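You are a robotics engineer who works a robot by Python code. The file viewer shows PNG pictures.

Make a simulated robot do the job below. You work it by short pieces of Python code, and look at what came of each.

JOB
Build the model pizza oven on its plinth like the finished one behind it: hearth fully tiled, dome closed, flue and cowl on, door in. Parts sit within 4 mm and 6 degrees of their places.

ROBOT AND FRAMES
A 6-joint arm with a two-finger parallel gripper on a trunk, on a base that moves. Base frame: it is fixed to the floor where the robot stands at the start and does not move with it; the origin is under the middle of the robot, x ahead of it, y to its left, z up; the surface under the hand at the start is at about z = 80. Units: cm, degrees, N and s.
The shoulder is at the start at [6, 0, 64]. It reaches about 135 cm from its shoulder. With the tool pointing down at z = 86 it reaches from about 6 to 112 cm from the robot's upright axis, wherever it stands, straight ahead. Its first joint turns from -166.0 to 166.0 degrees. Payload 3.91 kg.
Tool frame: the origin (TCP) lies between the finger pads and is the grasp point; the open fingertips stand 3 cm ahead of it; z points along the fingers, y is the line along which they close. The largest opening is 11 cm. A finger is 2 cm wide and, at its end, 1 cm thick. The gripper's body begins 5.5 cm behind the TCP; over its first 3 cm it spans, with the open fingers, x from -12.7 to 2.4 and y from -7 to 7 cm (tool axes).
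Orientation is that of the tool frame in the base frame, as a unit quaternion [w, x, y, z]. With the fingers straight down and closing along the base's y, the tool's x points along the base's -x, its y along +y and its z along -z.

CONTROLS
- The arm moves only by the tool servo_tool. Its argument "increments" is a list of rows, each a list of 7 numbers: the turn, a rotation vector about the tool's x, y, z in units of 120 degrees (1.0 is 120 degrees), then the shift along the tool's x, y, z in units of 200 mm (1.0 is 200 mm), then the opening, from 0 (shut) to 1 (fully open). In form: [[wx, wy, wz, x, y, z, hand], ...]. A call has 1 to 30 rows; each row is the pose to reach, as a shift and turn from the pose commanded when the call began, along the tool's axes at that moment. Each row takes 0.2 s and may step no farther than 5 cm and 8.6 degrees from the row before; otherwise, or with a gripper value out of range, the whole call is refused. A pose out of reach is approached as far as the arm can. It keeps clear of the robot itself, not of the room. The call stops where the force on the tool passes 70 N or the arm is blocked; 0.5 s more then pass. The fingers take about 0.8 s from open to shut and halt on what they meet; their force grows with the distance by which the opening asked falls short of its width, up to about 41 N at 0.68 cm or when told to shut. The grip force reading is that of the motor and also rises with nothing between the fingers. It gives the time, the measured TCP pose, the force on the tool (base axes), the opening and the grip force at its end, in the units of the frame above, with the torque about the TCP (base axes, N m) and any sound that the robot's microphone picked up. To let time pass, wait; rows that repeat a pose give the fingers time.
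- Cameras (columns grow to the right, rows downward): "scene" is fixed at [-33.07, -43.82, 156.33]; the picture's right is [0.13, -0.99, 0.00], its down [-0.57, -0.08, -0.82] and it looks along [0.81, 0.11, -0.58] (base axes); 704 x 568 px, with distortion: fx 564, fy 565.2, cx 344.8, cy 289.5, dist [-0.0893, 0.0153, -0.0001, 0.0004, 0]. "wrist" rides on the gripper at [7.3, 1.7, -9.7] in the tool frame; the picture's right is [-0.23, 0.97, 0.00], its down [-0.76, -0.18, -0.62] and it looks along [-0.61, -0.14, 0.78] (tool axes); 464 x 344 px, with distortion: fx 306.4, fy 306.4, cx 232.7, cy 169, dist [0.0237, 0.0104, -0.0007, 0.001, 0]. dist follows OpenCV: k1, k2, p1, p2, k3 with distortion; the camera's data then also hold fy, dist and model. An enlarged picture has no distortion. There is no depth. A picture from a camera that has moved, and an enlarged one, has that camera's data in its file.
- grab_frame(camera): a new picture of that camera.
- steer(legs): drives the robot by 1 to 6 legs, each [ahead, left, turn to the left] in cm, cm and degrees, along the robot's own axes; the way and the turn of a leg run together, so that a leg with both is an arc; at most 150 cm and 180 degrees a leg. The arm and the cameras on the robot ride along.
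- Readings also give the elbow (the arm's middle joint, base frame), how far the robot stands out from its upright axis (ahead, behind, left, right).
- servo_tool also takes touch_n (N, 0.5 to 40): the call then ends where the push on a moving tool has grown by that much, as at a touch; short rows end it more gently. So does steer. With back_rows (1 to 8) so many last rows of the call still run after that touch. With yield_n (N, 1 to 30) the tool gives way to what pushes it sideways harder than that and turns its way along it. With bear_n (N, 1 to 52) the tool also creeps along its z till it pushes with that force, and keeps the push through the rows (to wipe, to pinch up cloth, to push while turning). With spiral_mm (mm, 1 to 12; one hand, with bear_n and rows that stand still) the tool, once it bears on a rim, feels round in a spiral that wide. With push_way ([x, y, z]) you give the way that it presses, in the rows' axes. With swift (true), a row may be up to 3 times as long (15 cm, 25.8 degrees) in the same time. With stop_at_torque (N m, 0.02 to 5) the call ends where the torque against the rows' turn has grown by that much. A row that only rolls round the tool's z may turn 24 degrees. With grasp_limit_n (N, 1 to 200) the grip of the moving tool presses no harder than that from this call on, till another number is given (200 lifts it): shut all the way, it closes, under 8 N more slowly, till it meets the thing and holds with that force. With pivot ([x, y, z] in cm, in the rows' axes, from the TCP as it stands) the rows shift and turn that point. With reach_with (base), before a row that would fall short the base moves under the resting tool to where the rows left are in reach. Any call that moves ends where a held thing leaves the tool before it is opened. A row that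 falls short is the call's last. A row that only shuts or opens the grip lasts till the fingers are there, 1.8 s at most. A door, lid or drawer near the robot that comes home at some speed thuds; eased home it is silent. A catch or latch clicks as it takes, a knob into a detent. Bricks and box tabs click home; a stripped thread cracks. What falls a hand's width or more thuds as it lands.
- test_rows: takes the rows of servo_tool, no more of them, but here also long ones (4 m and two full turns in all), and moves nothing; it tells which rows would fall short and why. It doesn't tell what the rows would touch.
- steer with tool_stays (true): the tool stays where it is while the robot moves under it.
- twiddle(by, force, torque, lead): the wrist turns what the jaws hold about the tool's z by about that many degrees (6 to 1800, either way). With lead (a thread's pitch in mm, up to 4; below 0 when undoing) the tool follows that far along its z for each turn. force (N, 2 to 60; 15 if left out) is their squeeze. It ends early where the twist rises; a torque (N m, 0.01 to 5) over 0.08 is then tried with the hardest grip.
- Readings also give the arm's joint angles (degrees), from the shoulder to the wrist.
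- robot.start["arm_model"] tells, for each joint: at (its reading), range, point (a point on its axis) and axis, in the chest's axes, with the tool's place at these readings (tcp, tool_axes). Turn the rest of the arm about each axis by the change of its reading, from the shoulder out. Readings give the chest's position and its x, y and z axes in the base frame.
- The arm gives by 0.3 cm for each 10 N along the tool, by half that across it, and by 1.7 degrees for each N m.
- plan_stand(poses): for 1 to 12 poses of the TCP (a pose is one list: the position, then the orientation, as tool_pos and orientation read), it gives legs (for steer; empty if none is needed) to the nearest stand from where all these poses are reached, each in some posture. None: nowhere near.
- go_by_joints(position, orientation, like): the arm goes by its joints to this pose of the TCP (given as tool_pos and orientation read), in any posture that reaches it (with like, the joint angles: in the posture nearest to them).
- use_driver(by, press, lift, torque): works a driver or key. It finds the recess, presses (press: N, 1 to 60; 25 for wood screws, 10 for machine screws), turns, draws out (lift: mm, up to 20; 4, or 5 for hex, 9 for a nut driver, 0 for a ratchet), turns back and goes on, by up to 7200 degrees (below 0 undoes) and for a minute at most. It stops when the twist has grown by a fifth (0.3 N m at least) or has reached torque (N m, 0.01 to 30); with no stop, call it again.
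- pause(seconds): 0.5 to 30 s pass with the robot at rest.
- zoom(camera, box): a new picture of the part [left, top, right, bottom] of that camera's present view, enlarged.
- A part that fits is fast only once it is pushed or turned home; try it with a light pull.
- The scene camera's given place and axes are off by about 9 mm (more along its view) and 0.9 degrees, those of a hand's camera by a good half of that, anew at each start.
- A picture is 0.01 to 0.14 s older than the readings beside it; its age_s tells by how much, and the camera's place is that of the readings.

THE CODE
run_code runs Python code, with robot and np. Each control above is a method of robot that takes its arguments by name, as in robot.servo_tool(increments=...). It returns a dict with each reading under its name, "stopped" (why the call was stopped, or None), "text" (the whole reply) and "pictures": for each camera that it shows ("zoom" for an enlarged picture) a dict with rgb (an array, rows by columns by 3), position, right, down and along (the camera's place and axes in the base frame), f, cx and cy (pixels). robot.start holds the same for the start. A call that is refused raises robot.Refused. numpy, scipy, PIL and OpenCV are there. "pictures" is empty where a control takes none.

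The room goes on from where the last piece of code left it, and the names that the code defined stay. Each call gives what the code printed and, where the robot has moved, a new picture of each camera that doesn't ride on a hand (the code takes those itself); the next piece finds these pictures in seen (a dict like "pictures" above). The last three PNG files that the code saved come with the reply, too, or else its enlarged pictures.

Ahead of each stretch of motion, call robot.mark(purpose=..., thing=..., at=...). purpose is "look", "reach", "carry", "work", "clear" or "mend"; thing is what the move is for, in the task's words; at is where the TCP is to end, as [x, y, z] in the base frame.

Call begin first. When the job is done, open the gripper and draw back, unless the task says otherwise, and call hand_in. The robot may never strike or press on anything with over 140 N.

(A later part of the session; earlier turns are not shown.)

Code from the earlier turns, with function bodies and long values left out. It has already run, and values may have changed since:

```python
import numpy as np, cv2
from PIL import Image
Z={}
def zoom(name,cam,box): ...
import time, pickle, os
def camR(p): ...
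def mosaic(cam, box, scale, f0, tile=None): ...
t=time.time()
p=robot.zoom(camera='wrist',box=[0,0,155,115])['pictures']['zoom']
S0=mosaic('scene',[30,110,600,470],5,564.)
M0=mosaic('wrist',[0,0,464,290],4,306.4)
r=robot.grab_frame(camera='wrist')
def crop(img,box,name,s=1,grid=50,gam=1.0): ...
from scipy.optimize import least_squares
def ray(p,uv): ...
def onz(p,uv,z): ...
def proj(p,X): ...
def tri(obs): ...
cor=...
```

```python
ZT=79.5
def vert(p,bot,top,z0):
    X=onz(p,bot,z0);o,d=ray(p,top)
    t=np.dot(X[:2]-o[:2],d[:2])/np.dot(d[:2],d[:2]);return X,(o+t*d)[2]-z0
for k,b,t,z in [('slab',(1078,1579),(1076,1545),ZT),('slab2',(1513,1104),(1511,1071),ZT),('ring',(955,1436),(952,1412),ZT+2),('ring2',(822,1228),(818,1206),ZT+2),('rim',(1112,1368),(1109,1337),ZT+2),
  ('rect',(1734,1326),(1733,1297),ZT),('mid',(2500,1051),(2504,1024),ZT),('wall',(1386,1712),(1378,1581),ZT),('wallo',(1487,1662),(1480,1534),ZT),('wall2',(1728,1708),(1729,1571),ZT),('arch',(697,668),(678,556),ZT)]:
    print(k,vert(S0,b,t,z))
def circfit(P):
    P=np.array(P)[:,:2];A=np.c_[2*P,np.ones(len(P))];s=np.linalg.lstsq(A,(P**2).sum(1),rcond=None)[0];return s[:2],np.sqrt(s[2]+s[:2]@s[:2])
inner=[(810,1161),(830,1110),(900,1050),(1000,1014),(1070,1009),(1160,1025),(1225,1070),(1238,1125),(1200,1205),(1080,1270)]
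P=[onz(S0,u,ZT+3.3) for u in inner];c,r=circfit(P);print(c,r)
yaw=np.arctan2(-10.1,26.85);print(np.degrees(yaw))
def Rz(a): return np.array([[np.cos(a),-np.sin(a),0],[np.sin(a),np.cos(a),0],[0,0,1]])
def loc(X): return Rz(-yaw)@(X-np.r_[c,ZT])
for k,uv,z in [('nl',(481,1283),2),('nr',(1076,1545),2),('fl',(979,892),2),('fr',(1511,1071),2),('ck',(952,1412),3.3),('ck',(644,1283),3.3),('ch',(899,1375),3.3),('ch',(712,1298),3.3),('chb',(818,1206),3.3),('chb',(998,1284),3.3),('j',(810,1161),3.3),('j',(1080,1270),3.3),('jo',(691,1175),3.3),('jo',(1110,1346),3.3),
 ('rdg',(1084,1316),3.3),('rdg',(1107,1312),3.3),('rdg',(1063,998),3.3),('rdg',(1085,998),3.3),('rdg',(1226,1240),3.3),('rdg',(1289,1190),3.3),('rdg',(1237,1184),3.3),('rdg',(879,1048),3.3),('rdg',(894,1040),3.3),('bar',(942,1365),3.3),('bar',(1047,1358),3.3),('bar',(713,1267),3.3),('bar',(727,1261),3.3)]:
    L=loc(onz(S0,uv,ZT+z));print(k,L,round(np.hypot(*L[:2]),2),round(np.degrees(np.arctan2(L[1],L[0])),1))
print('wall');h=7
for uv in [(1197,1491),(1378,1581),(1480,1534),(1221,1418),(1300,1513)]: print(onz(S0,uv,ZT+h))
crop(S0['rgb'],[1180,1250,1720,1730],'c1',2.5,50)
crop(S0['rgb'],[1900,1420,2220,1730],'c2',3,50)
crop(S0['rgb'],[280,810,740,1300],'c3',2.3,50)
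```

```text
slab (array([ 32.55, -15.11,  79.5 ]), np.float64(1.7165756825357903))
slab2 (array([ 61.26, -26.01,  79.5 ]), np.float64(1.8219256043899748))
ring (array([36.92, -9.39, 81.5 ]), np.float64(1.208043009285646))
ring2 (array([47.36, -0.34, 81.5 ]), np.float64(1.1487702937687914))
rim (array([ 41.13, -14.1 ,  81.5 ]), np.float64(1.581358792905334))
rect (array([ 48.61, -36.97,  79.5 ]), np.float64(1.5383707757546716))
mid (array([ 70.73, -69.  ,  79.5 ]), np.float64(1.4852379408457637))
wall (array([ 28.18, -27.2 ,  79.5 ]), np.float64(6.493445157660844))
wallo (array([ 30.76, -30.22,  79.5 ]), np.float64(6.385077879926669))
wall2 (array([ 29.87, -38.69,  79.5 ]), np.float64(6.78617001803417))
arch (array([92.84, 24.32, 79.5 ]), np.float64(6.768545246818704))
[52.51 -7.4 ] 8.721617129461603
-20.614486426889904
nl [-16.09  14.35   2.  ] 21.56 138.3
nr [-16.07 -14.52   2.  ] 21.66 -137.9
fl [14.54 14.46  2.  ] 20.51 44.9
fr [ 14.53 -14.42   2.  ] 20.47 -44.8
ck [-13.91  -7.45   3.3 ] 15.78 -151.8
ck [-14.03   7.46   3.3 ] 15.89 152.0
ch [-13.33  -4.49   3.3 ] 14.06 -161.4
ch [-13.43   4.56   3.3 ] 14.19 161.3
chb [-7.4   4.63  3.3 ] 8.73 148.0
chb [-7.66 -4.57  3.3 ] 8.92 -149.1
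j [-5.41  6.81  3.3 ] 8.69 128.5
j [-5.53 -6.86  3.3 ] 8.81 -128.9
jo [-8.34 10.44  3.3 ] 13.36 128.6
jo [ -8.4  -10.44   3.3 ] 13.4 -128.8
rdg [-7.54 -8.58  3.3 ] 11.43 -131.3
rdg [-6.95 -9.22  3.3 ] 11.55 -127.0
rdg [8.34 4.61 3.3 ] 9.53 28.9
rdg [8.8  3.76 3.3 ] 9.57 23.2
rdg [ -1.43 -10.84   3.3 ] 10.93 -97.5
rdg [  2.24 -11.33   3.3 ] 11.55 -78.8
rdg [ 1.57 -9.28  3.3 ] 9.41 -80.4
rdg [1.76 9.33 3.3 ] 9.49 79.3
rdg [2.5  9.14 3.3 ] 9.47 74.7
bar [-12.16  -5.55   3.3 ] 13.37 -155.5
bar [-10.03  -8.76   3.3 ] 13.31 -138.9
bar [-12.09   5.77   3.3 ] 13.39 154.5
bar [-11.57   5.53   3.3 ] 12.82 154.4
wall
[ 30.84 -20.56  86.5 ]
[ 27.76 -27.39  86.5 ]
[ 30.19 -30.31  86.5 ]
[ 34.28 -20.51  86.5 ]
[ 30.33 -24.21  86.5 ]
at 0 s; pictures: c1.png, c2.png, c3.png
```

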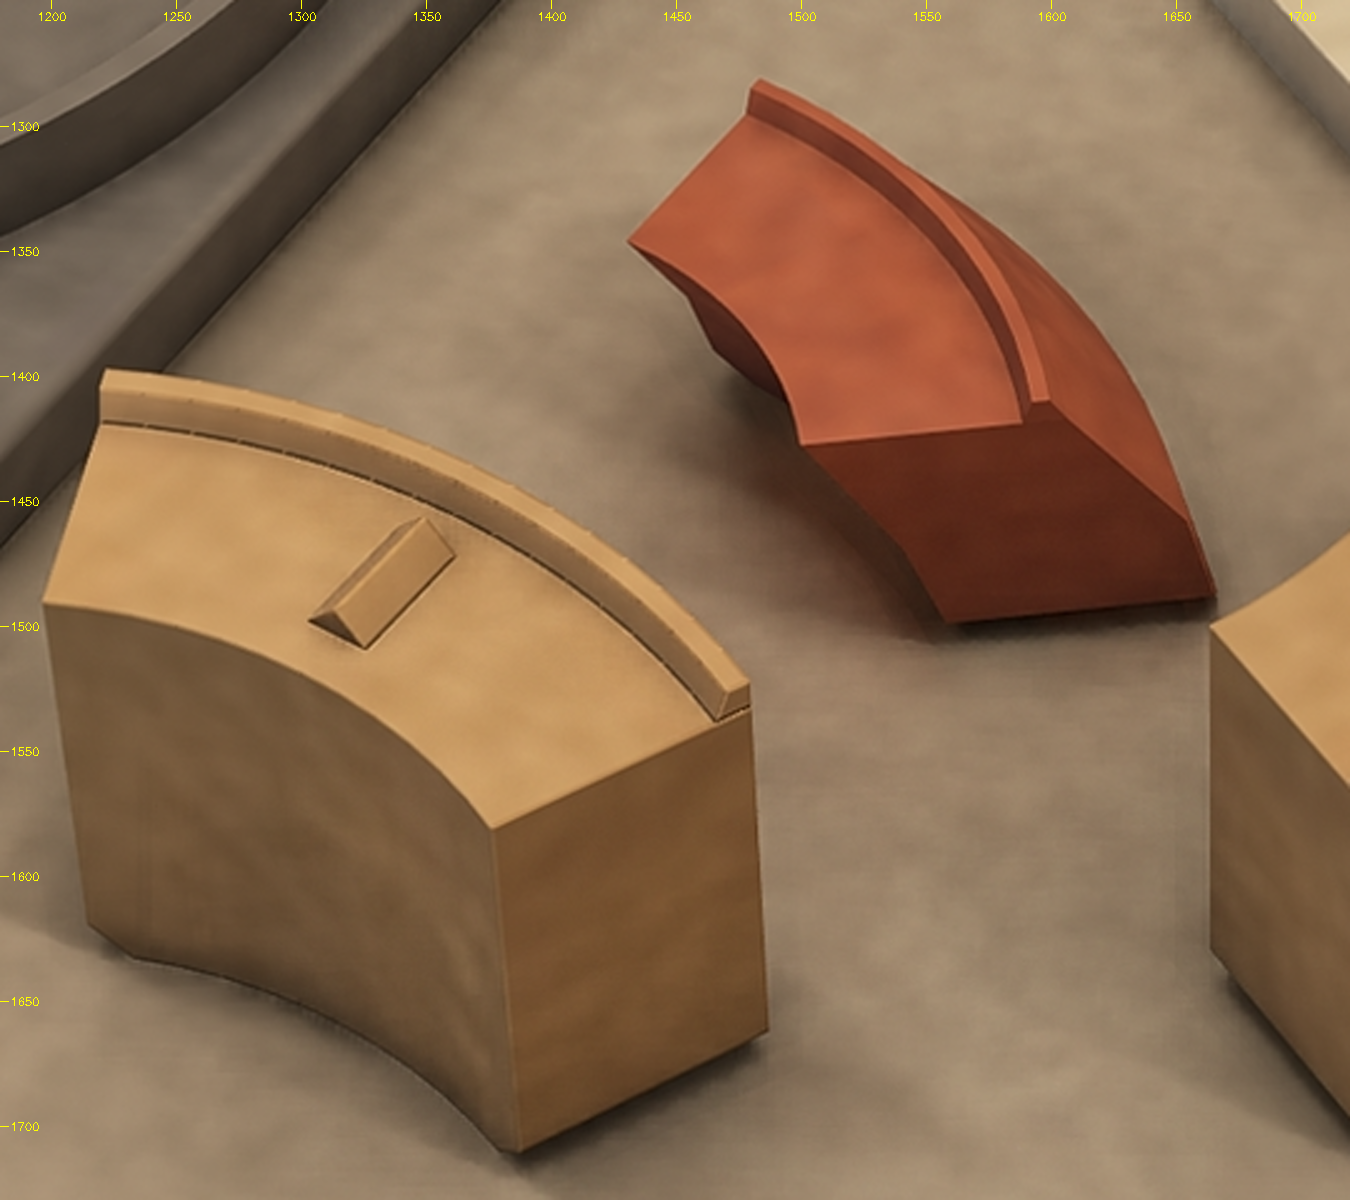

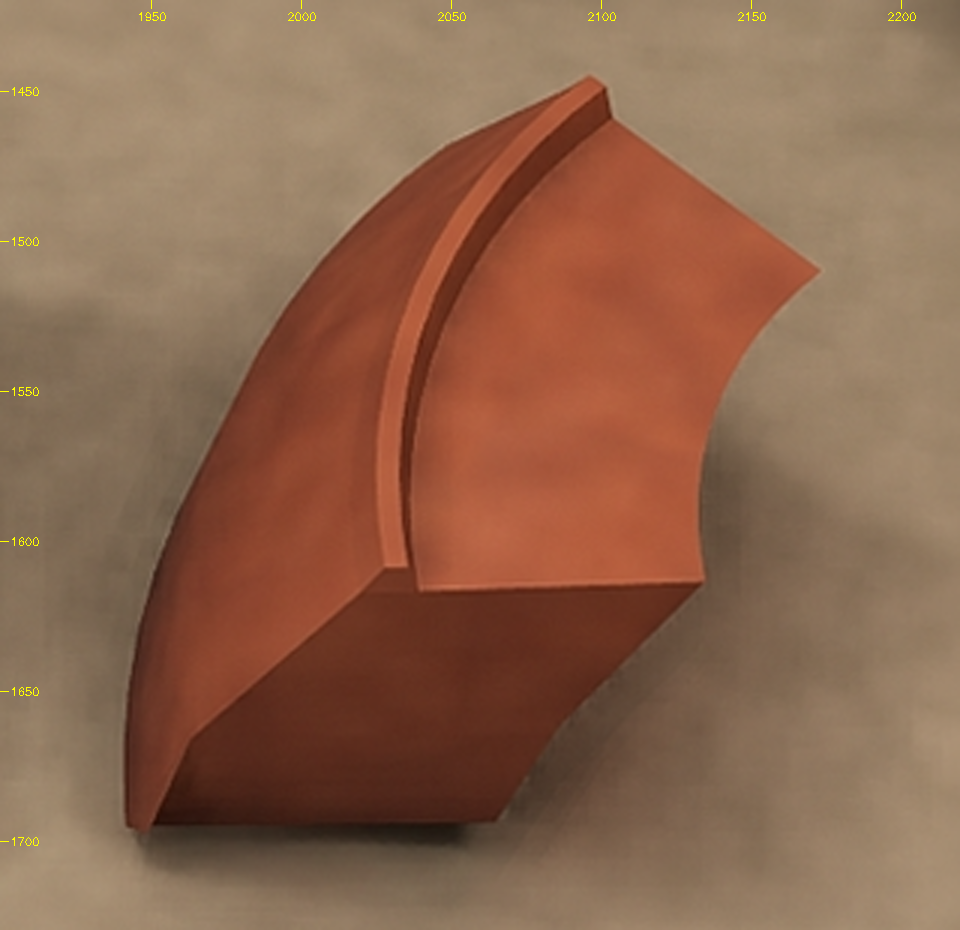

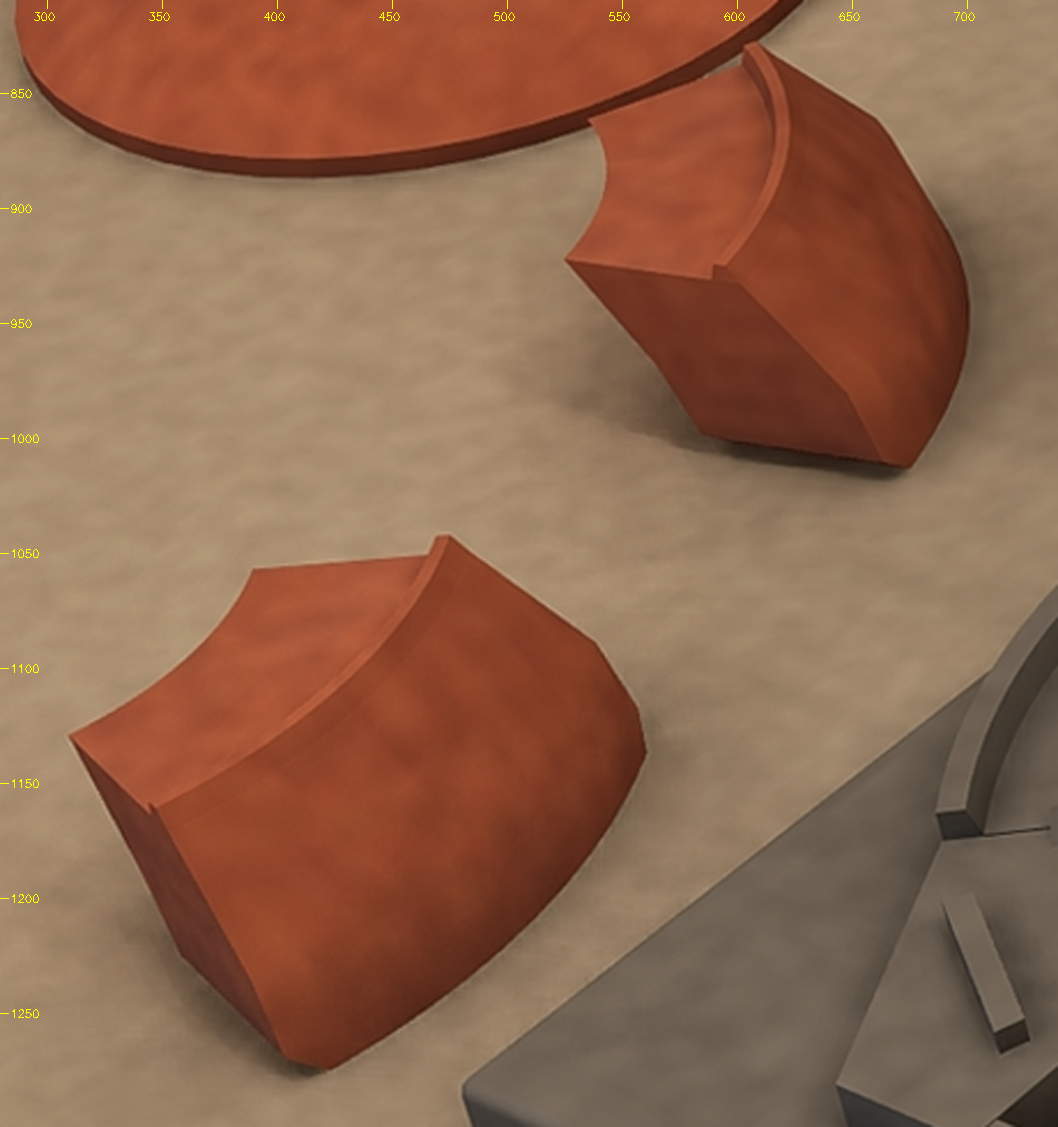

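```python
src=r'''
import numpy as np, cv2, copy
from scipy.spatial.transform import Rotation as Rot
from scipy.ndimage import map_coordinates, gaussian_filter1d
PI=np.pi; STEP=2*PI/7
class Mod:
    def __init__(s,mesh=False): s.P=[];s.T=[];s.W=[];s.tr=[];s.mesh=mesh
    def line(s,a,b,n=6,w=1.,m=.08):
        a=np.array(a,float);b=np.array(b,float);t=np.linspace(m,1-m,n)[:,None] if n>1 else np.array([[.5]])
        s.P.append(a+(b-a)*t);d=(b-a)/(np.linalg.norm(b-a)+1e-9);s.T.append(np.tile(d,(n,1)));s.W.append(np.full(n,w))
    def arc(s,r,z,a0,a1,n=12,w=1.,c=(0,0),m=.04):
        a=a0+(a1-a0)*np.linspace(m,1-m,n)
        s.P.append(np.c_[c[0]+r*np.cos(a),c[1]+r*np.sin(a),np.full(n,z)]);s.T.append(np.c_[-np.sin(a),np.cos(a),0*a]);s.W.append(np.full(n,w))
    def quad(s,a,b,c,d):
        if s.mesh: s.tr+= [[a,b,c],[a,c,d]]
    def fan(s,pts):
        if s.mesh:
            for i in range(1,len(pts)-1): s.tr.append([pts[0],pts[i],pts[i+1]])
    def rev(s,prof,a0,a1,n,caps=None):
        if not s.mesh: return
        A=np.linspace(a0,a1,n+1);f=lambda p,a:(p[0]*np.cos(a),p[0]*np.sin(a),p[1])
        for i in range(len(prof)):
            p,q=prof[i],prof[(i+1)%len(prof)]
            for j in range(n): s.quad(f(p,A[j]),f(q,A[j]),f(q,A[j+1]),f(p,A[j+1]))
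        for cp in (caps or []):
            for a in (a0,a1): s.fan([f(p,a) for p in cp])
    def prism(s,poly,z0,z1):
        if not s.mesh: return
        s.fan([(x,y,z1) for x,y in poly])
        for i in range(len(poly)):
            p,q=poly[i],poly[(i+1)%len(poly)];s.quad((*p,z0),(*q,z0),(*q,z1),(*p,z1))
    def ridge(s,a,r1,r2,hw,z,h,w=1.):
        u=np.array([np.cos(a),np.sin(a),0]);v=np.array([-np.sin(a),np.cos(a),0]);Z=np.array([0,0,1.])
        p=lambda r,k:u*r+v*hw*k+Z*(z+(h if k==0 else 0))
        for k in(-1,0,1): s.line(p(r1,k),p(r2,k),3,w,.2)
        for r in(r1,r2):
            s.line(p(r,-1),p(r,0),1,w);s.line(p(r,1),p(r,0),1,w);s.line(p(r,-1),p(r,1),1,w);s.fan([p(r,-1),p(r,0),p(r,1)])
        for k in(-1,1): s.quad(p(r1,k),p(r2,k),p(r2,0),p(r1,0))
    def done(s):
        s.P=np.vstack(s.P);s.T=np.vstack(s.T);s.W=np.concatenate(s.W);s.tr=np.array(s.tr,float).reshape(-1,3,3);return s
def pol(r,a,z): return (r*np.cos(a),r*np.sin(a),z)
def m_plinth(G,mesh=False):
    m=Mod(mesh);g=G;A=2.5*STEP;hs,hr,hm=g['p_hs'],g['p_hr'],g['p_hm'];Ri,Rr,Ro=g['p_Ri'],g['p_Rr'],g['p_Ro']
    m.arc(Ri,hr,-A,A,50,m=.01);m.arc(Ri,hs,-A,A,40,.5,m=.01);m.arc(Rr,hr,-A,A,40,.5,m=.01);m.arc(Rr,hm,-A,A,50,m=.01);m.arc(Ro,hm,-A,A,50,m=.01);m.arc(Ro,hs,-A,A,40,.3,m=.01)
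    m.rev([(Ri,hs),(Ro,hs),(Ro,hm),(Rr,hm),(Rr,hr),(Ri,hr)],-A,A,60)
    for k in(-2.5,-1.5,-.5,.5,1.5,2.5): m.ridge(k*STEP,g['p_r1'],g['p_r2'],g['p_rw'],hr,g['p_rh'])
    cw,xcb,xc,xo,cy=g['p_cw'],g['p_xcb'],g['p_xc'],g['p_xo'],g['p_cy']
    for k in(-1,1):
        a=pol(Ri,k*A,0)[:2];b=(xcb,k*cw);c=(xc,k*cw);d=(xo,k*cy);e=pol(Ro,k*A,0)[:2]
        for z,w in((hr,1),(hs,.4)):
            m.line((*a,z),(*b,z),4,w);m.line((*b,z),(*c,z),8,w);m.line((*d,z),(*e,z),8,w)
        m.line((*d,hs),(*d,hr),2);m.line((*b,hs),(*b,hr),2,.5)
        m.prism([e,a,b,(xo,k*cw),d],hs,hr)
    for z,w in((hr,1),(hs,.4)):
        m.line((xc,-cw,z),(xc,cw,z),10,w);m.line((xo,-cy,z),(xo,cy,z),14,w)
    m.prism([(xc,-cw),(xc,cw),(xo,cw),(xo,-cw)],hs,hr)
    sl=[(g['p_xf'],-g['p_w']),(g['p_xb'],-g['p_w']),(g['p_xb'],g['p_w']),(g['p_xf'],g['p_w'])]
    for i in range(4): m.line((*sl[i],hs-.06),(*sl[(i+1)%4],hs-.06),14,.25)
    m.prism(sl,0,hs-.07)
    return m.done()
def m_wall(G,mesh=False,arch=False):
    m=Mod(mesh);g=G;ri,ro,rl,h,hl=g['w_ri'],g['w_ro'],g['w_rl'],g['w_h'],g['w_hl'];A=(STEP if arch else STEP/2)-g['w_gap'];n=28 if arch else 14
    prof=[(ri,0),(ro,0),(ro,hl),(rl,hl),(rl,h),(ri,h)]
    m.arc(ri,h,-A,A,n);m.arc(rl,h,-A,A,n,.5);m.arc(rl,hl,-A,A,n,.7);m.arc(ro,hl,-A,A,n)
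    if not arch: m.arc(ri,0,-A,A,8,.3,m=.12);m.arc(ro,0,-A,A,8,.3,m=.12)
    ch=g['w_ch']
    for a in(-A,A):
        m.line(pol(ri,a,h),pol(rl,a,h),7);m.line(pol(ri,a,ch),pol(ri,a,h),8);m.line(pol(ro,a,ch),pol(ro,a,hl),8);m.line(pol(ri,a,ch),pol(ro,a,ch),5,.4)
    for a in([-STEP/2,STEP/2] if arch else [0]): m.ridge(a,g['w_r1'],g['w_r2'],g['w_rw'],h,g['w_rh'],.7)
    m.rev(prof,-A,A,16 if arch else 8,[[(ri,0),(ro,0),(ro,h),(ri,h)]])
    return m.done()
def m_arch(G,mesh=False): return m_wall(G,mesh,True)
def dprof(g): return [(g['d_bi'],0),(g['d_bo'],0),(g['d_mo'],g['d_zm']),(g['d_to'],g['d_hl']),(g['d_li'],g['d_hl']),(g['d_li'],g['d_h']),(g['d_ti'],g['d_h']),(g['d_mi'],g['d_zm'])]
def m_dome(G,mesh=False):
    m=Mod(mesh);g=G;A=STEP/2-g['d_gap'];p=dprof(g);ch=g['d_ch']
    for i,w in((3,.8),(4,.7),(5,.7),(6,1)): m.arc(*p[i],-A,A,12,w)
    for i in(0,1): m.arc(*p[i],-A,A,8,.3,m=.12)
    t=ch/g['d_zm'];bi=(p[0][0]+(p[7][0]-p[0][0])*t,ch);bo=(p[1][0]+(p[2][0]-p[1][0])*t,ch)
    for a in(-A,A):
        for u,v,n,w in((p[5],p[6],7,1),(p[6],p[7],6,1),(p[7],bi,4,1),(p[2],p[3],6,1),(bo,p[2],4,1),(bi,bo,5,.4)): m.line(pol(u[0],a,u[1]),pol(v[0],a,v[1]),n,w)
    m.rev(p,-A,A,8,[[p[0],p[1],p[2],p[7]],[p[7],p[2],p[5],p[6]],[p[2],p[3],p[4],p[5]]])
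    return m.done()
def m_band(G,x0,x1,R,mesh):
    m=Mod(mesh);h=G['t_h'];a0=np.arccos(np.clip(x0/R,-1,1));a1=np.arccos(np.clip(x1/R,-1,1)) if x1 is not None else 0.
    for z,w in((h,1),(0,.3)):
        m.line(pol(R,a0,z),pol(R,-a0,z),16,w)
        if x1 is not None: m.line(pol(R,a1,z),pol(R,-a1,z),16,w)
        for k in(-1,1): m.arc(R,z,k*a1,k*a0,10,w)
    for k in(-1,1):
        m.line(pol(R,k*a0,0),pol(R,k*a0,h),2,.7,.25)
        if x1 is not None: m.line(pol(R,k*a1,0),pol(R,k*a1,h),2,.7,.25)
    m.prism([pol(R,a,0)[:2] for a in list(np.linspace(a1,a0,8))+list(np.linspace(-a0,-a1,8))],0,h)
    return m.done()
def m_tback(G,mesh=False): return m_band(G,G['t_b0'],None,G['t_R'],mesh)
def m_tmid(G,mesh=False): return m_band(G,G['t_m0'],G['t_m1'],G['t_R'],mesh)
def m_tfront(G,mesh=False): return m_band(G,G['t_f0'],G['t_f1'],G['t_R'],mesh)
def m_trect(G,mesh=False):
    m=Mod(mesh);a,b,h=G['t_ra'],G['t_rb'],G['t_h'];q=[(-a,-b),(a,-b),(a,b),(-a,b)]
    for i in range(4):
        m.line((*q[i],h),(*q[(i+1)%4],h),10);m.line((*q[i],0),(*q[(i+1)%4],0),8,.3);m.line((*q[i],0),(*q[i],h),2,.7,.25)
    m.prism(q,0,h);return m.done()
def m_cap(G,mesh=False):
    m=Mod(mesh);g=G
    m.arc(g['c_R'],0,0,2*PI,40,.4,m=.01);m.arc(g['c_R'],g['c_e'],0,2*PI,40,1,m=.01);m.arc(g['c_ro'],g['c_h0'],0,2*PI,20,.5,m=.02);m.arc(g['c_ro'],g['c_h'],0,2*PI,24,m=.02);m.arc(g['c_ri'],g['c_h'],0,2*PI,24,m=.02)
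    m.rev([(g['c_ri'],0),(g['c_R'],0),(g['c_R'],g['c_e']),(g['c_ro'],g['c_h0']),(g['c_ro'],g['c_h']),(g['c_ri'],g['c_h'])],0,2*PI,32);return m.done()
def m_flue(G,mesh=False):
    m=Mod(mesh);g=G
    m.arc(g['f_ro'],g['f_h'],0,2*PI,24,m=.02);m.arc(g['f_ri'],g['f_h'],0,2*PI,24,m=.02);m.arc(g['f_ro'],0,0,2*PI,24,.5,m=.02)
    m.rev([(g['f_ri'],0),(g['f_ro'],0),(g['f_ro'],g['f_h']),(g['f_ri'],g['f_h'])],0,2*PI,20);return m.done()
MODELS=dict(plinth=m_plinth,wall=m_wall,arch=m_arch,dome=m_dome,tback=m_tback,tmid=m_tmid,tfront=m_tfront,trect=m_trect,cap=m_cap,flue=m_flue)
def Rz(a): return np.array([[np.cos(a),-np.sin(a),0],[np.sin(a),np.cos(a),0],[0,0,1]])
def occluded(o,X,tr,eps=.12):
    out=np.zeros(len(X),bool)
    if len(tr)==0 or len(X)==0: return out
    D=X-o;L=np.linalg.norm(D,axis=1);D=D/L[:,None]
    e1=tr[:,1]-tr[:,0];e2=tr[:,2]-tr[:,0];s=o-tr[:,0];q=np.cross(s,e1);N=np.cross(e2,e1);U=np.cross(e2,s);tq=(e2*q).sum(1)
    det=D@N.T;det[np.abs(det)<1e-9]=1e-9
    u=(D@U.T)/det;v=(D@q.T)/det;t=tq[None]/det
    return ((u>0)&(v>0)&(u+v<1)&(t>0.5)&(t<L[:,None]-eps)).any(1)
def findedges(img,uv,nrm,R,thr=3.,sig=1.):
    S=np.arange(-R-3,R+3.01,.5);Tt=np.arange(-4,4.1,2.);tg=np.c_[-nrm[:,1],nrm[:,0]]
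    pts=uv[:,None,None,:]+S[None,:,None,None]*nrm[:,None,None,:]+Tt[None,None,:,None]*tg[:,None,None,:]
    n=len(uv);a=cv2.remap(img,pts[...,0].reshape(n,-1).astype(np.float32),pts[...,1].reshape(n,-1).astype(np.float32),cv2.INTER_LINEAR).reshape(n,len(S),len(Tt),3).astype(np.float32).mean(2)
    bad=(a.sum(2)<3).any(1)
    gr=np.linalg.norm(gaussian_filter1d(a,sig*2,axis=1,order=1),axis=2)*2
    pk=(gr[:,1:-1]>=gr[:,:-2])&(gr[:,1:-1]>gr[:,2:])&(np.abs(S[1:-1])<=R)[None]&(gr[:,1:-1]>thr)
    sc=np.sqrt(gr[:,1:-1])*np.exp(-.5*(S[1:-1]/(.6*R))**2)[None]*pk
    i=sc.argmax(1)+1;k=np.arange(n);ok=(sc.max(1)>0)&~bad
    den=gr[k,i-1]-2*gr[k,i]+gr[k,i+1];off=np.where(np.abs(den)>1e-9,.5*(gr[k,i-1]-gr[k,i+1])/np.where(np.abs(den)>1e-9,den,1),0)
    return S[i]+.5*off,ok,gr[k,i]
'''
open('geo.py','w').write(src);exec(src)
G=dict(p_hs=1.9,p_hr=3.1,p_hm=3.55,p_Ri=8.75,p_Rr=12.85,p_Ro=13.4,p_r1=9.5,p_r2=11.5,p_rw=.45,p_rh=.42,p_cw=4.55,p_xcb=-7.5,p_xc=-13.35,p_xo=-13.95,p_cy=7.45,p_xf=-16.1,p_xb=14.55,p_w=14.45,
 w_ri=8.75,w_ro=12.6,w_rl=12.2,w_h=6.9,w_hl=7.4,w_gap=.01,w_ch=.4,w_r1=9.5,w_r2=11.5,w_rw=.45,w_rh=.42,
 d_bi=8.75,d_bo=12.,d_mo=11.3,d_zm=2.3,d_to=9.,d_hl=5.2,d_li=8.7,d_h=4.8,d_ti=5.7,d_mi=8.,d_gap=.01,d_ch=.4,
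 t_h=1.5,t_R=8.55,t_b0=3.3,t_m0=-2.1,t_m1=3.1,t_f0=-7.4,t_f1=-2.3,t_ra=2.8,t_rb=4.45,
 c_R=8.4,c_e=.4,c_ro=2.4,c_ri=2.,c_h0=2.5,c_h=4.2,f_ro=1.6,f_ri=1.4,f_h=9.)
# dome profile from picks
pk={(6,1):(2134.7,1614),(5,1):(2039.7,1617),(4,1):(2036,1609),(3,1):(2028,1609),(2,1):(1963.3,1667.3),('bo',1):(1950.7,1694.3),('bi',1):(2065.3,1693.7),(7,1):(2084.3,1664.3),(6,-1):(2173.7,1510),(5,-1):(2103.7,1459.3),(4,-1):(2102,1449),(3,-1):(2096.7,1445.3)}
pk2={(6,1):(1431,1346),(5,1):(1478.5,1294),(3,1):(1483,1281),(6,-1):(1500,1427),(5,-1):(1588.5,1418.5),(3,-1):(1599,1409.5),(2,-1):(1654,1458),('bo',-1):(1665.5,1488),('bi',-1):(1557.5,1498),(7,-1):(1541,1470),(7,1):(1455,1368),('bi',1):(1465,1389)}
keys=['d_bi','d_bo','d_mo','d_zm','d_to','d_hl','d_li','d_h','d_ti','d_mi']
def res(x):
    g=dict(G);g.update(zip(keys,x[6:]));p=dprof(g);t=.4/g['d_zm'];d=dict(enumerate(p));d['bi']=(p[0][0]+(p[7][0]-p[0][0])*t,.4);d['bo']=(p[1][0]+(p[2][0]-p[1][0])*t,.4);r=[]
    for j,P_ in enumerate((pk,pk2)):
        for (i,s),uv in P_.items():
            X=Rz(x[3*j+2])@pol(d[i][0],s*(STEP/2-.01),d[i][1])+[x[3*j],x[3*j+1],ZT];r+=list(proj(S0,X)[0]-uv)
    return r
s=least_squares(res,[33,-58,1.5,33,-25,-.8]+[G[k] for k in keys]);print(s.x,np.std(s.fun));G.update(zip(keys,s.x[6:]))
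```

```text
[ 32.94 -57.87   1.29  36.13 -23.86  -0.86   8.1   12.    11.53   1.9    9.54   4.7    9.2    4.29   5.97   7.42] 0.9462923669242993
at 0 s; pictures: none, as the robot has not moved
```

```python
src2=r'''
from scipy.optimize import least_squares
from PIL import Image
def camR(p): return np.array([p['right'],p['down'],p['along']],float).T
def orth(R):
    u,_,v=np.linalg.svd(R);return u@v
def truecam(v,S):
    d=S['cam_'+v['cam']];R=orth(camR(v));o=np.array(v['position'],float)
    o=o+R@d[3:6];R=R@Rot.from_rotvec(np.radians(d[:3])).as_matrix()
    e=S.get('v_'+v.get('name',''))
    if e is not None: o=o+e[3:6];R=Rot.from_rotvec(np.radians(e[:3])).as_matrix()@R
    return o,R
def tc(v,S=None):
    o,R=truecam(v,S or ST);q=dict(v);q.update(position=o,right=R[:,0],down=R[:,1],along=R[:,2]);return q
def opose(n,S):
    p=S['o_'+n];R=Rz(np.radians(p[2]))
    if len(p)>4: R=R@Rot.from_rotvec(np.radians([p[4],p[5],0])).as_matrix()
    return np.array([p[0],p[1],S['zt'][0]+p[3]]),R
def geo(S): return {k[2:]:v[0] for k,v in S.items() if k.startswith('g_')}
def box(lo,hi):
    m=Mod(True);m.prism([(lo[0],lo[1]),(hi[0],lo[1]),(hi[0],hi[1]),(lo[0],hi[1])],lo[2],hi[2]);m.fan([(lo[0],lo[1],lo[2]),(hi[0],lo[1],lo[2]),(hi[0],hi[1],lo[2]),(lo[0],hi[1],lo[2])]);return np.array(m.tr,float)
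def handtris(v):
    if 'tool' not in v: return np.zeros((0,3,3))
    t,R,w=v['tool'];h=w/2;mg=.25
    B=[box((-1.1-mg,h-mg,-.3),(1.1+mg,h+1.1+mg,3+mg)),box((-1.2-mg,h-mg,-6),(1.2+mg,h+1.7+mg,.7)),box((-1.1-mg,-h-1.1-mg,-.3),(1.1+mg,-h+mg,3+mg)),box((-1.2-mg,-h-1.7-mg,-6),(1.2+mg,-h+mg,.7)),box((-3,-8,-9),(2.1,8,-5.3))]
    return np.vstack(B)@R.T+t
def pj(o,R,v,X):
    c=(X-o)@R;return np.c_[v['cx']+v['f']*c[:,0]/c[:,2],v['cy']+v['f']*c[:,1]/c[:,2]],c[:,2]
def match(v,S,Rpx,objs=None,thr=2.):
    g=geo(S);o,R=truecam(v,S);ms={};W={};out={}
    for n in v['objs']:
        ty=TY[n]
        if ty not in ms: ms[ty]=MODELS[ty](g,True)
        t,Ro=opose(n,S);W[n]=(ms[ty].P@Ro.T+t,ms[ty].T@Ro.T,ms[ty].tr@Ro.T+t,ms[ty].W)
    ht=handtris(v);H,Wd=v['rgb'].shape[:2]
    bb={}
    for n in W:
        uv,z=pj(o,R,v,W[n][2].reshape(-1,3));bb[n]=(uv.min(0),uv.max(0)) if z.min()>0 else (np.array([-1e9]*2),np.array([1e9]*2))
    for n in (objs or v['objs']):
        if n not in W: continue
        X,T,_,w=W[n];uv,z=pj(o,R,v,X);uv2,_=pj(o,R,v,X+.05*T);d=uv2-uv;L=np.linalg.norm(d,axis=1)
        k=np.where((z>2)&(uv[:,0]>8)&(uv[:,0]<Wd-8)&(uv[:,1]>8)&(uv[:,1]<H-8)&(L>.25*.05*v['f']/np.abs(z)))[0]
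        if not len(k): continue
        tr=np.vstack([ht]+[W[m][2] for m in W if (bb[m][0]<bb[n][1]).all() and (bb[m][1]>bb[n][0]).all()])
        k=k[~occluded(o,X[k],tr)]
        for l,t,r,b in v.get('mask',[]): k=k[~((uv[k,0]>l)&(uv[k,0]<r)&(uv[k,1]>t)&(uv[k,1]<b))]
        if not len(k): continue
        nr=np.c_[-d[k,1],d[k,0]]/L[k,None];s,ok,gs=findedges(v['rgb'],uv[k],nr,Rpx,thr,max(1.,Rpx/10))
        out[n]=dict(k=k[ok],q=(uv[k]+s[:,None]*nr)[ok],n=nr[ok],w=(w[k]*np.minimum(1,gs/5))[ok],uv=uv[k],s=s[ok])
    return out
def fit(views,free,Rs=(10,6,4,3),objs=None,priors=None,S=None,verbose=True,extra=None):
    S=S or ST
    # free: list of (key, indices)
    idx=[(k,i) for k,ii in free for i in (ii if ii is not None else range(len(S[k])))]
    x00=np.array([S[k][i] for k,i in idx]);pri=priors or {}
    gf=any(k.startswith('g_') for k,_ in idx)
    for Rpx in Rs:
        Ms=[match(v,S,Rpx,objs) for v in views];cache={}
        def res(x):
            for (k,i),a in zip(idx,x): S[k][i]=a
            g=geo(S);r=[];ms={}
            for v,M in zip(views,Ms):
                o,R=truecam(v,S)
                for n,m in M.items():
                    ty=TY[n]
                    if ty not in ms:
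                        key=(ty,tuple(a for k_,a in g.items() if k_[0] in PFX[ty]))
                        if key not in cache: cache[key]=MODELS[ty](g).P
                        ms[ty]=cache[key]
                    t,Ro=opose(n,S);uv,_=pj(o,R,v,ms[ty][m['k']]@Ro.T+t);r.append(((uv-m['q'])*m['n']).sum(1))
            return np.concatenate(r)
        w0=np.concatenate([m['w']*v.get('wt',1.) for v,M in zip(views,Ms) for m in M.values()])
        x=np.array([S[k][i] for k,i in idx]);c=max(.8,Rpx/4)
        pm=np.array([pri[k][0][i] if k in pri else x00[j] for j,(k,i) in enumerate(idx)]);ps=np.array([pri[k][1][i] if k in pri else (.3 if k.startswith('g_') else 20.) for k,i in idx])
        r=res(x);J=np.empty((len(r),len(x)))
        for j in range(len(x)):
            y=x.copy();y[j]+=1e-4;J[:,j]=(res(y)-r)/1e-4
        for it in range(8):
            w=w0**2/(1+(r/c)**2)/4;Hs=J.T@(J*w[:,None])+np.diag(1/ps**2);gr=J.T@(w*r)+(x-pm)/ps**2
            x=x-np.linalg.solve(Hs,gr);r=res(x)
    fit.cov=np.linalg.inv(Hs);fit.idx=idx;fit.sd=np.sqrt(np.diag(fit.cov))
    if verbose: print('n',len(r),'med|r|',np.round(np.median(np.abs(r)),2),'inl',np.round((np.abs(r)<1.5).mean(),2))
    return Ms
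def overlay(v,name,box=None,s=1,objs=None,S=None,gam=1.,flip=False):
    S=S or ST;M=match(v,S,3,objs);img=v['rgb']
    if box is None:
        uv=np.vstack([m['uv'] for m in M.values()]);box=[*(uv.min(0)-50),*(uv.max(0)+50)]
    l,t,r,b=[int(a) for a in box];l=max(l,0);t=max(t,0);a=img[t:b,l:r]
    if s is None: s=min(1300/a.shape[1],1000/a.shape[0],3)
    if gam!=1: a=(255*(a/255.)**gam).astype(np.uint8)
    a=cv2.resize(a,None,fx=s,fy=s,interpolation=cv2.INTER_CUBIC).copy()
    for m in M.values():
        for u in m['uv']: cv2.circle(a,(int(((u[0]-l+.5)*s-.5)*16),int(((u[1]-t+.5)*s-.5)*16)),24,(0,255,255),-1,cv2.LINE_AA,4)
    if flip: a=a[::-1,::-1]
    Image.fromarray(np.ascontiguousarray(a)).save(name+'.png')
PFX=dict(plinth='p',wall='w',arch='w',dome='d',tback='t',tmid='t',tfront='t',trect='t',cap='c',flue='f',door='o',cowl='k')
'''
open('fitlib.py','w').write(src2);exec(src2)
ST={'cam_scene':np.zeros(6),'cam_wrist':np.zeros(6),'zt':np.array([ZT])}
for k,v in G.items(): ST['g_'+k]=np.array([float(v)])
TY={}
def init2(n,ty,La,ua,Lb,ub,v=S0,dz=0):
    q=tc(v);z=ST['zt'][0]+dz;A=onz(q,ua,z+La[2]);B=onz(q,ub,z+Lb[2]);La=np.array(La);Lb=np.array(Lb)
    a=np.arctan2(*(B-A)[1::-1])-np.arctan2(*(Lb-La)[1::-1]);t=(A+B)/2-Rz(a)@(La+Lb)/2
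    TY[n]=ty;ST['o_'+n]=np.array([t[0],t[1],(np.degrees(a)+180)%360-180,dz]);print(n,ST['o_'+n],round(np.linalg.norm((B-A)[:2]),2),round(np.linalg.norm((Lb-La)[:2]),2))
TY['plinth']='plinth';ST['o_plinth']=np.array([c[0],c[1],np.degrees(yaw),0])
A=STEP/2-.01;g=geo(ST)
wi=lambda s:pol(g['w_ri'],s*A,g['w_h']); di=lambda s:pol(g['d_ti'],s*A,g['d_h']); dl=lambda s:pol(g['d_to'],s*A,g['d_hl'])
init2('w1','wall',wi(1),(1197,1491),wi(-1),(1378,1581))
init2('w2','wall',wi(1),(1775,1365),wi(-1),(1664,1501))
init2('w3','wall',wi(1),(1896,744),wi(-1),(2047,780))
init2('w4','wall',wi(1),(2651,916),wi(-1),(2582,1000))
init2('w5','wall',wi(1),(652,395),wi(-1),(572,448))
init2('arch','arch',pol(g['w_ri'],STEP-.01,g['w_h']),(744,541),pol(g['w_ri'],-STEP+.01,g['w_h']),(898,440))
init2('d1','dome',dl(1),(1483,1281),dl(-1),(1599,1409.5))
init2('d2','dome',dl(1),(2028,1609),dl(-1),(2096.7,1445.3))
init2('d3','dome',dl(1),(2381,1114),dl(-1),(2536,1223))
init2('d4','dome',dl(1),(475,1042),dl(-1),(349,1160))
init2('d5','dome',dl(1),(609,828),dl(-1),(594,925))
init2('d6','dome',dl(1),(924,698),dl(-1),(1063,644))
init2('d7','dome',dl(1),(1103,515),dl(-1),(972,515))
R_=g['t_R'];cy_=lambda x,s:(x,s*np.sqrt(R_**2-x**2),1.5)
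init2('tback','tback',cy_(g['t_b0'],1),(1949,888),cy_(g['t_b0'],-1),(1746,1044))
init2('tmid','tmid',cy_(g['t_m1'],1),(2168,892),cy_(g['t_m1'],-1),(2526,962))
init2('tfront','tfront',cy_(g['t_f1'],1),(2239,1133),cy_(g['t_f1'],-1),(2102,1379))
init2('trect','trect',(2.8,4.45,1.5),(1659,1216),(2.8,-4.45,1.5),(1843,1143))
X=onz(S0,(456,709),ZT+g['c_h']);TY['cap']='cap';ST['o_cap']=np.array([X[0],X[1],0,0])
X=onz(S0,(1165,511),ZT+g['f_h']);TY['flue']='flue';ST['o_flue']=np.array([X[0],X[1],0,0])
for uv in [(2152,953),(2504,1024)]: print(opose('tmid',ST)[1].T@(onz(S0,uv,ZT+1.5)-opose('tmid',ST)[0]))
for uv in [(2092,1148),(2012,1277)]: print(opose('tfront',ST)[1].T@(onz(S0,uv,ZT+1.5)-opose('tfront',ST)[0]))
S0['name']='S0';M0['name']='M0';S0['objs']=list(TY);M0['objs']=list(TY)
overlay(S0,'c1',[250,350,1650,1400]);overlay(S0,'c2',[1150,650,2800,1750])
```

```text
w1 [ 22.17 -20.69 -24.3    0.  ] 7.5 7.43
w2 [  39.23  -30.44 -114.01    0.  ] 7.6 7.43
w3 [ 73.39 -42.27 -17.79   0.  ] 7.51 7.43
w4 [  72.68  -65.57 -119.86    0.  ] 7.68 7.43
w5 [ 109.79   42.19 -101.86    0.  ] 7.57 7.43
arch [99.77 13.89 73.33  0.  ] 13.63 13.57
d1 [ 36.11 -23.86 -49.22   0.  ] 8.11 8.1
d2 [ 32.91 -57.85  73.87   0.  ] 8.16 8.1
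d3 [ 50.69 -58.43 -48.3    0.  ] 8.1 8.1
d4 [ 51.39  26.04 -99.93   0.  ] 8.09 8.1
d5 [ 63.61  25.04 -70.49   0.  ] 8.07 8.1
d6 [81.28 -1.59 49.67  0.  ] 8.19 8.1
d7 [ 112.58    9.21 -172.49    0.  ] 7.35 8.1
tback [  73.31  -37.16 -122.      0.  ] 15.72 15.77
tmid [ 74.42 -61.76 -12.56   0.  ] 16.46 15.94
tfront [  52.92  -56.24 -110.33    0.  ] 16.58 16.47
trect [ 53.65 -38.7   38.46   0.  ] 9.02 8.9
[-2.05  7.94  1.5 ]
[-2.05 -7.79  1.5 ]
[-7.43  4.47  1.5 ]
[-7.43 -4.54  1.5 ]
at 0 s; pictures: c1.png, c2.png
```

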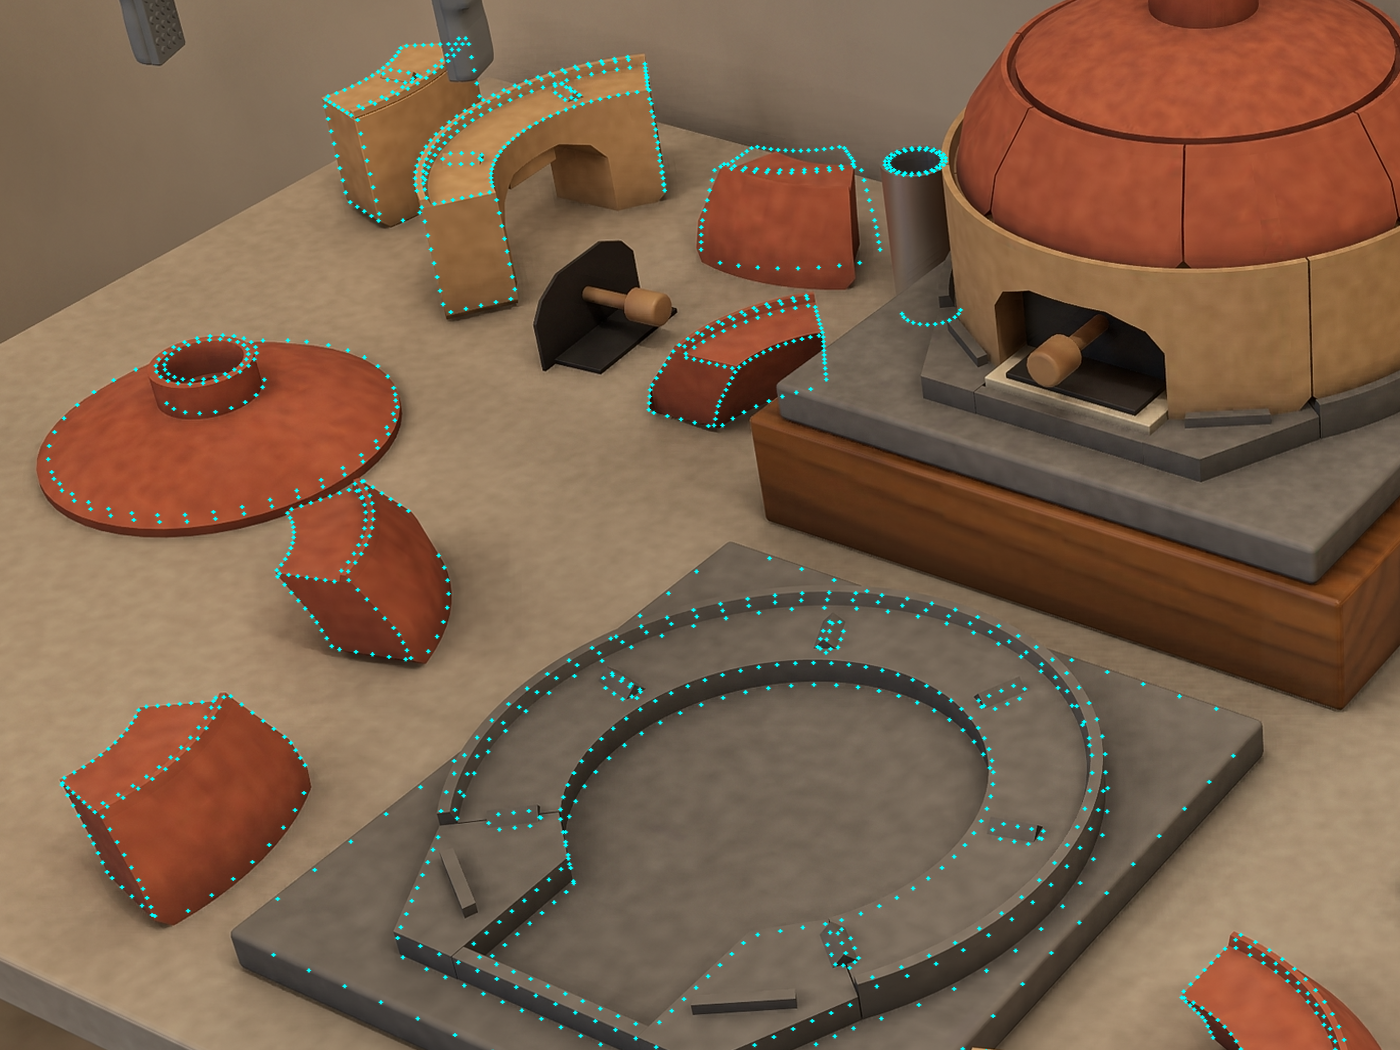

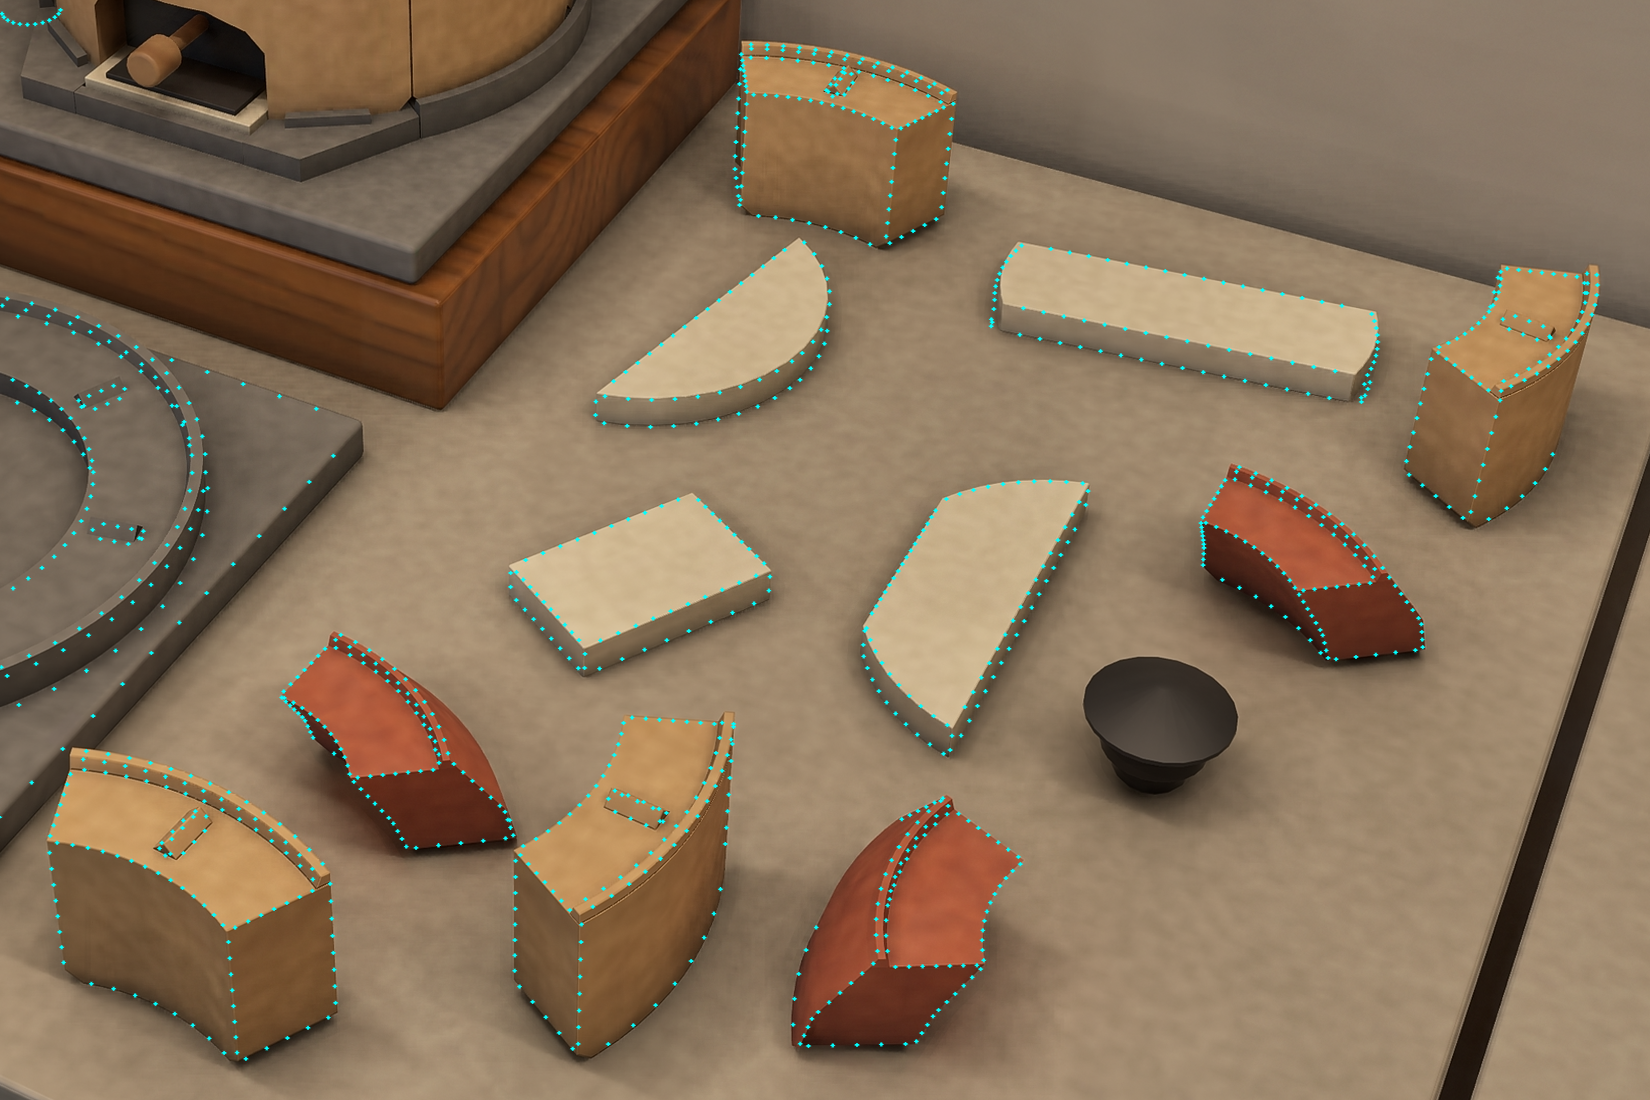

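```python
Z['d']['cam']='scene'
init2('d7','dome',di(1),(651,190),di(-1),(560,175),v=Z['d'])
init2('tmid','tmid',cy_(g['t_m0'],-1),(2168,892),cy_(g['t_m0'],1),(2526,962))
# cap from picks
e=[(288,810),(330,862),(420,878),(530,861),(620,812),(651,757),(620,712),(540,693)]
cc,rr=circfit([onz(S0,u,ZT+.4) for u in e]);print(cc,rr)
o,d=ray(S0,(452,709));t=np.dot(cc-o[:2],d[:2])/np.dot(d[:2],d[:2]);hh=(o+t*d)[2]-ZT;print(hh)
ST['o_cap'][:2]=cc;ST['g_c_R'][0]=rr;ST['g_c_h'][0]=hh;ST['g_c_h0'][0]=hh-1.8
ST['g_p_hs'][0]=1.8;ST['g_p_hr'][0]=3.0;ST['g_p_hm'][0]=3.5;ST['o_plinth'][:2]+=[.4,.18]
S0['mask']=[(660,200,750,435),(1020,640,1200,800),(1130,600,1250,700)]
parts=[n for n in TY]
t=time.time()
fit([S0],[('o_'+n,[0,1,2] if n not in('cap','flue') else [0,1]) for n in parts],Rs=(8,5));print(time.time()-t)
gk=[k for k in ST if k.startswith('g_') and not k.startswith('g_f_')]
fit([S0],[('o_'+n,[0,1,2] if n not in('cap','flue') else [0,1]) for n in parts]+[(k,None) for k in gk]+[('cam_scene',[0,2])],Rs=(6,4,3,3),priors={'cam_scene':(np.zeros(6),np.ones(6))});print(time.time()-t)
print({k:round(v,3) for k,v in geo(ST).items()});print(ST['cam_scene'])
overlay(S0,'c1',[250,350,1650,1600]);overlay(S0,'c2',[1150,650,2800,1750])
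```

```text
d7 [111.01   5.99 168.62   0.  ] 4.98 5.07
tmid [ 75.4  -61.97 167.44   0.  ] 16.46 16.58
[79.7  30.62] 8.77654169132605
4.677628317596984
n 2210 med|r| 0.74 inl 0.74
0.4629178047180176
n 2179 med|r| 0.13 inl 0.92
2.565605878829956
{'p_hs': np.float64(1.765), 'p_hr': np.float64(2.966), 'p_hm': np.float64(3.571), 'p_Ri': np.float64(8.663), 'p_Rr': np.float64(12.895), 'p_Ro': np.float64(13.403), 'p_r1': np.float64(9.479), 'p_r2': np.float64(11.492), 'p_rw': np.float64(0.504), 'p_rh': np.float64(0.513), 'p_cw': np.float64(4.583), 'p_xcb': np.float64(-7.445), 'p_xc': np.float64(-13.277), 'p_xo': np.float64(-13.908), 'p_cy': np.float64(7.56), 'p_xf': np.float64(-16.19), 'p_xb': np.float64(14.519), 'p_w': np.float64(14.474), 'w_ri': np.float64(8.686), 'w_ro': np.float64(12.553), 'w_rl': np.float64(12.199), 'w_h': np.float64(6.96), 'w_hl': np.float64(7.469), 'w_gap': np.float64(0.004), 'w_ch': np.float64(0.564), 'w_r1': np.float64(9.427), 'w_r2': np.float64(11.444), 'w_rw': np.float64(0.514), 'w_rh': np.float64(0.55), 'd_bi': np.float64(7.975), 'd_bo': np.float64(11.884), 'd_mo': np.float64(11.383), 'd_zm': np.float64(1.984), 'd_to': np.float64(9.399), 'd_hl': np.float64(4.737), 'd_li': np.float64(9.148), 'd_h': np.float64(4.339), 'd_ti': np.float64(5.829), 'd_mi': np.float64(7.27), 'd_gap': np.float64(0.006), 'd_ch': np.float64(0.405), 't_h': np.float64(1.441), 't_R': np.float64(8.403), 't_b0': np.float64(3.288), 't_m0': np.float64(-2.013), 't_m1': np.float64(3.127), 't_f0': np.float64(-7.173), 't_f1': np.float64(-2.075), 't_ra': np.float64(2.859), 't_rb': np.float64(4.46), 'c_R': np.float64(8.728), 'c_e': np.float64(0.497), 'c_ro': np.float64(2.501), 'c_ri': np.float64(2.036), 'c_h0': np.float64(2.811), 'c_h': np.float64(4.616), 'f_ro': np.float64(1.6), 'f_ri': np.float64(1.4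), 'f_h': np.float64(9.0)}
[-0.27  0.    0.47  0.    0.    0.  ]
at 0 s; pictures: c1.png, c2.png
```

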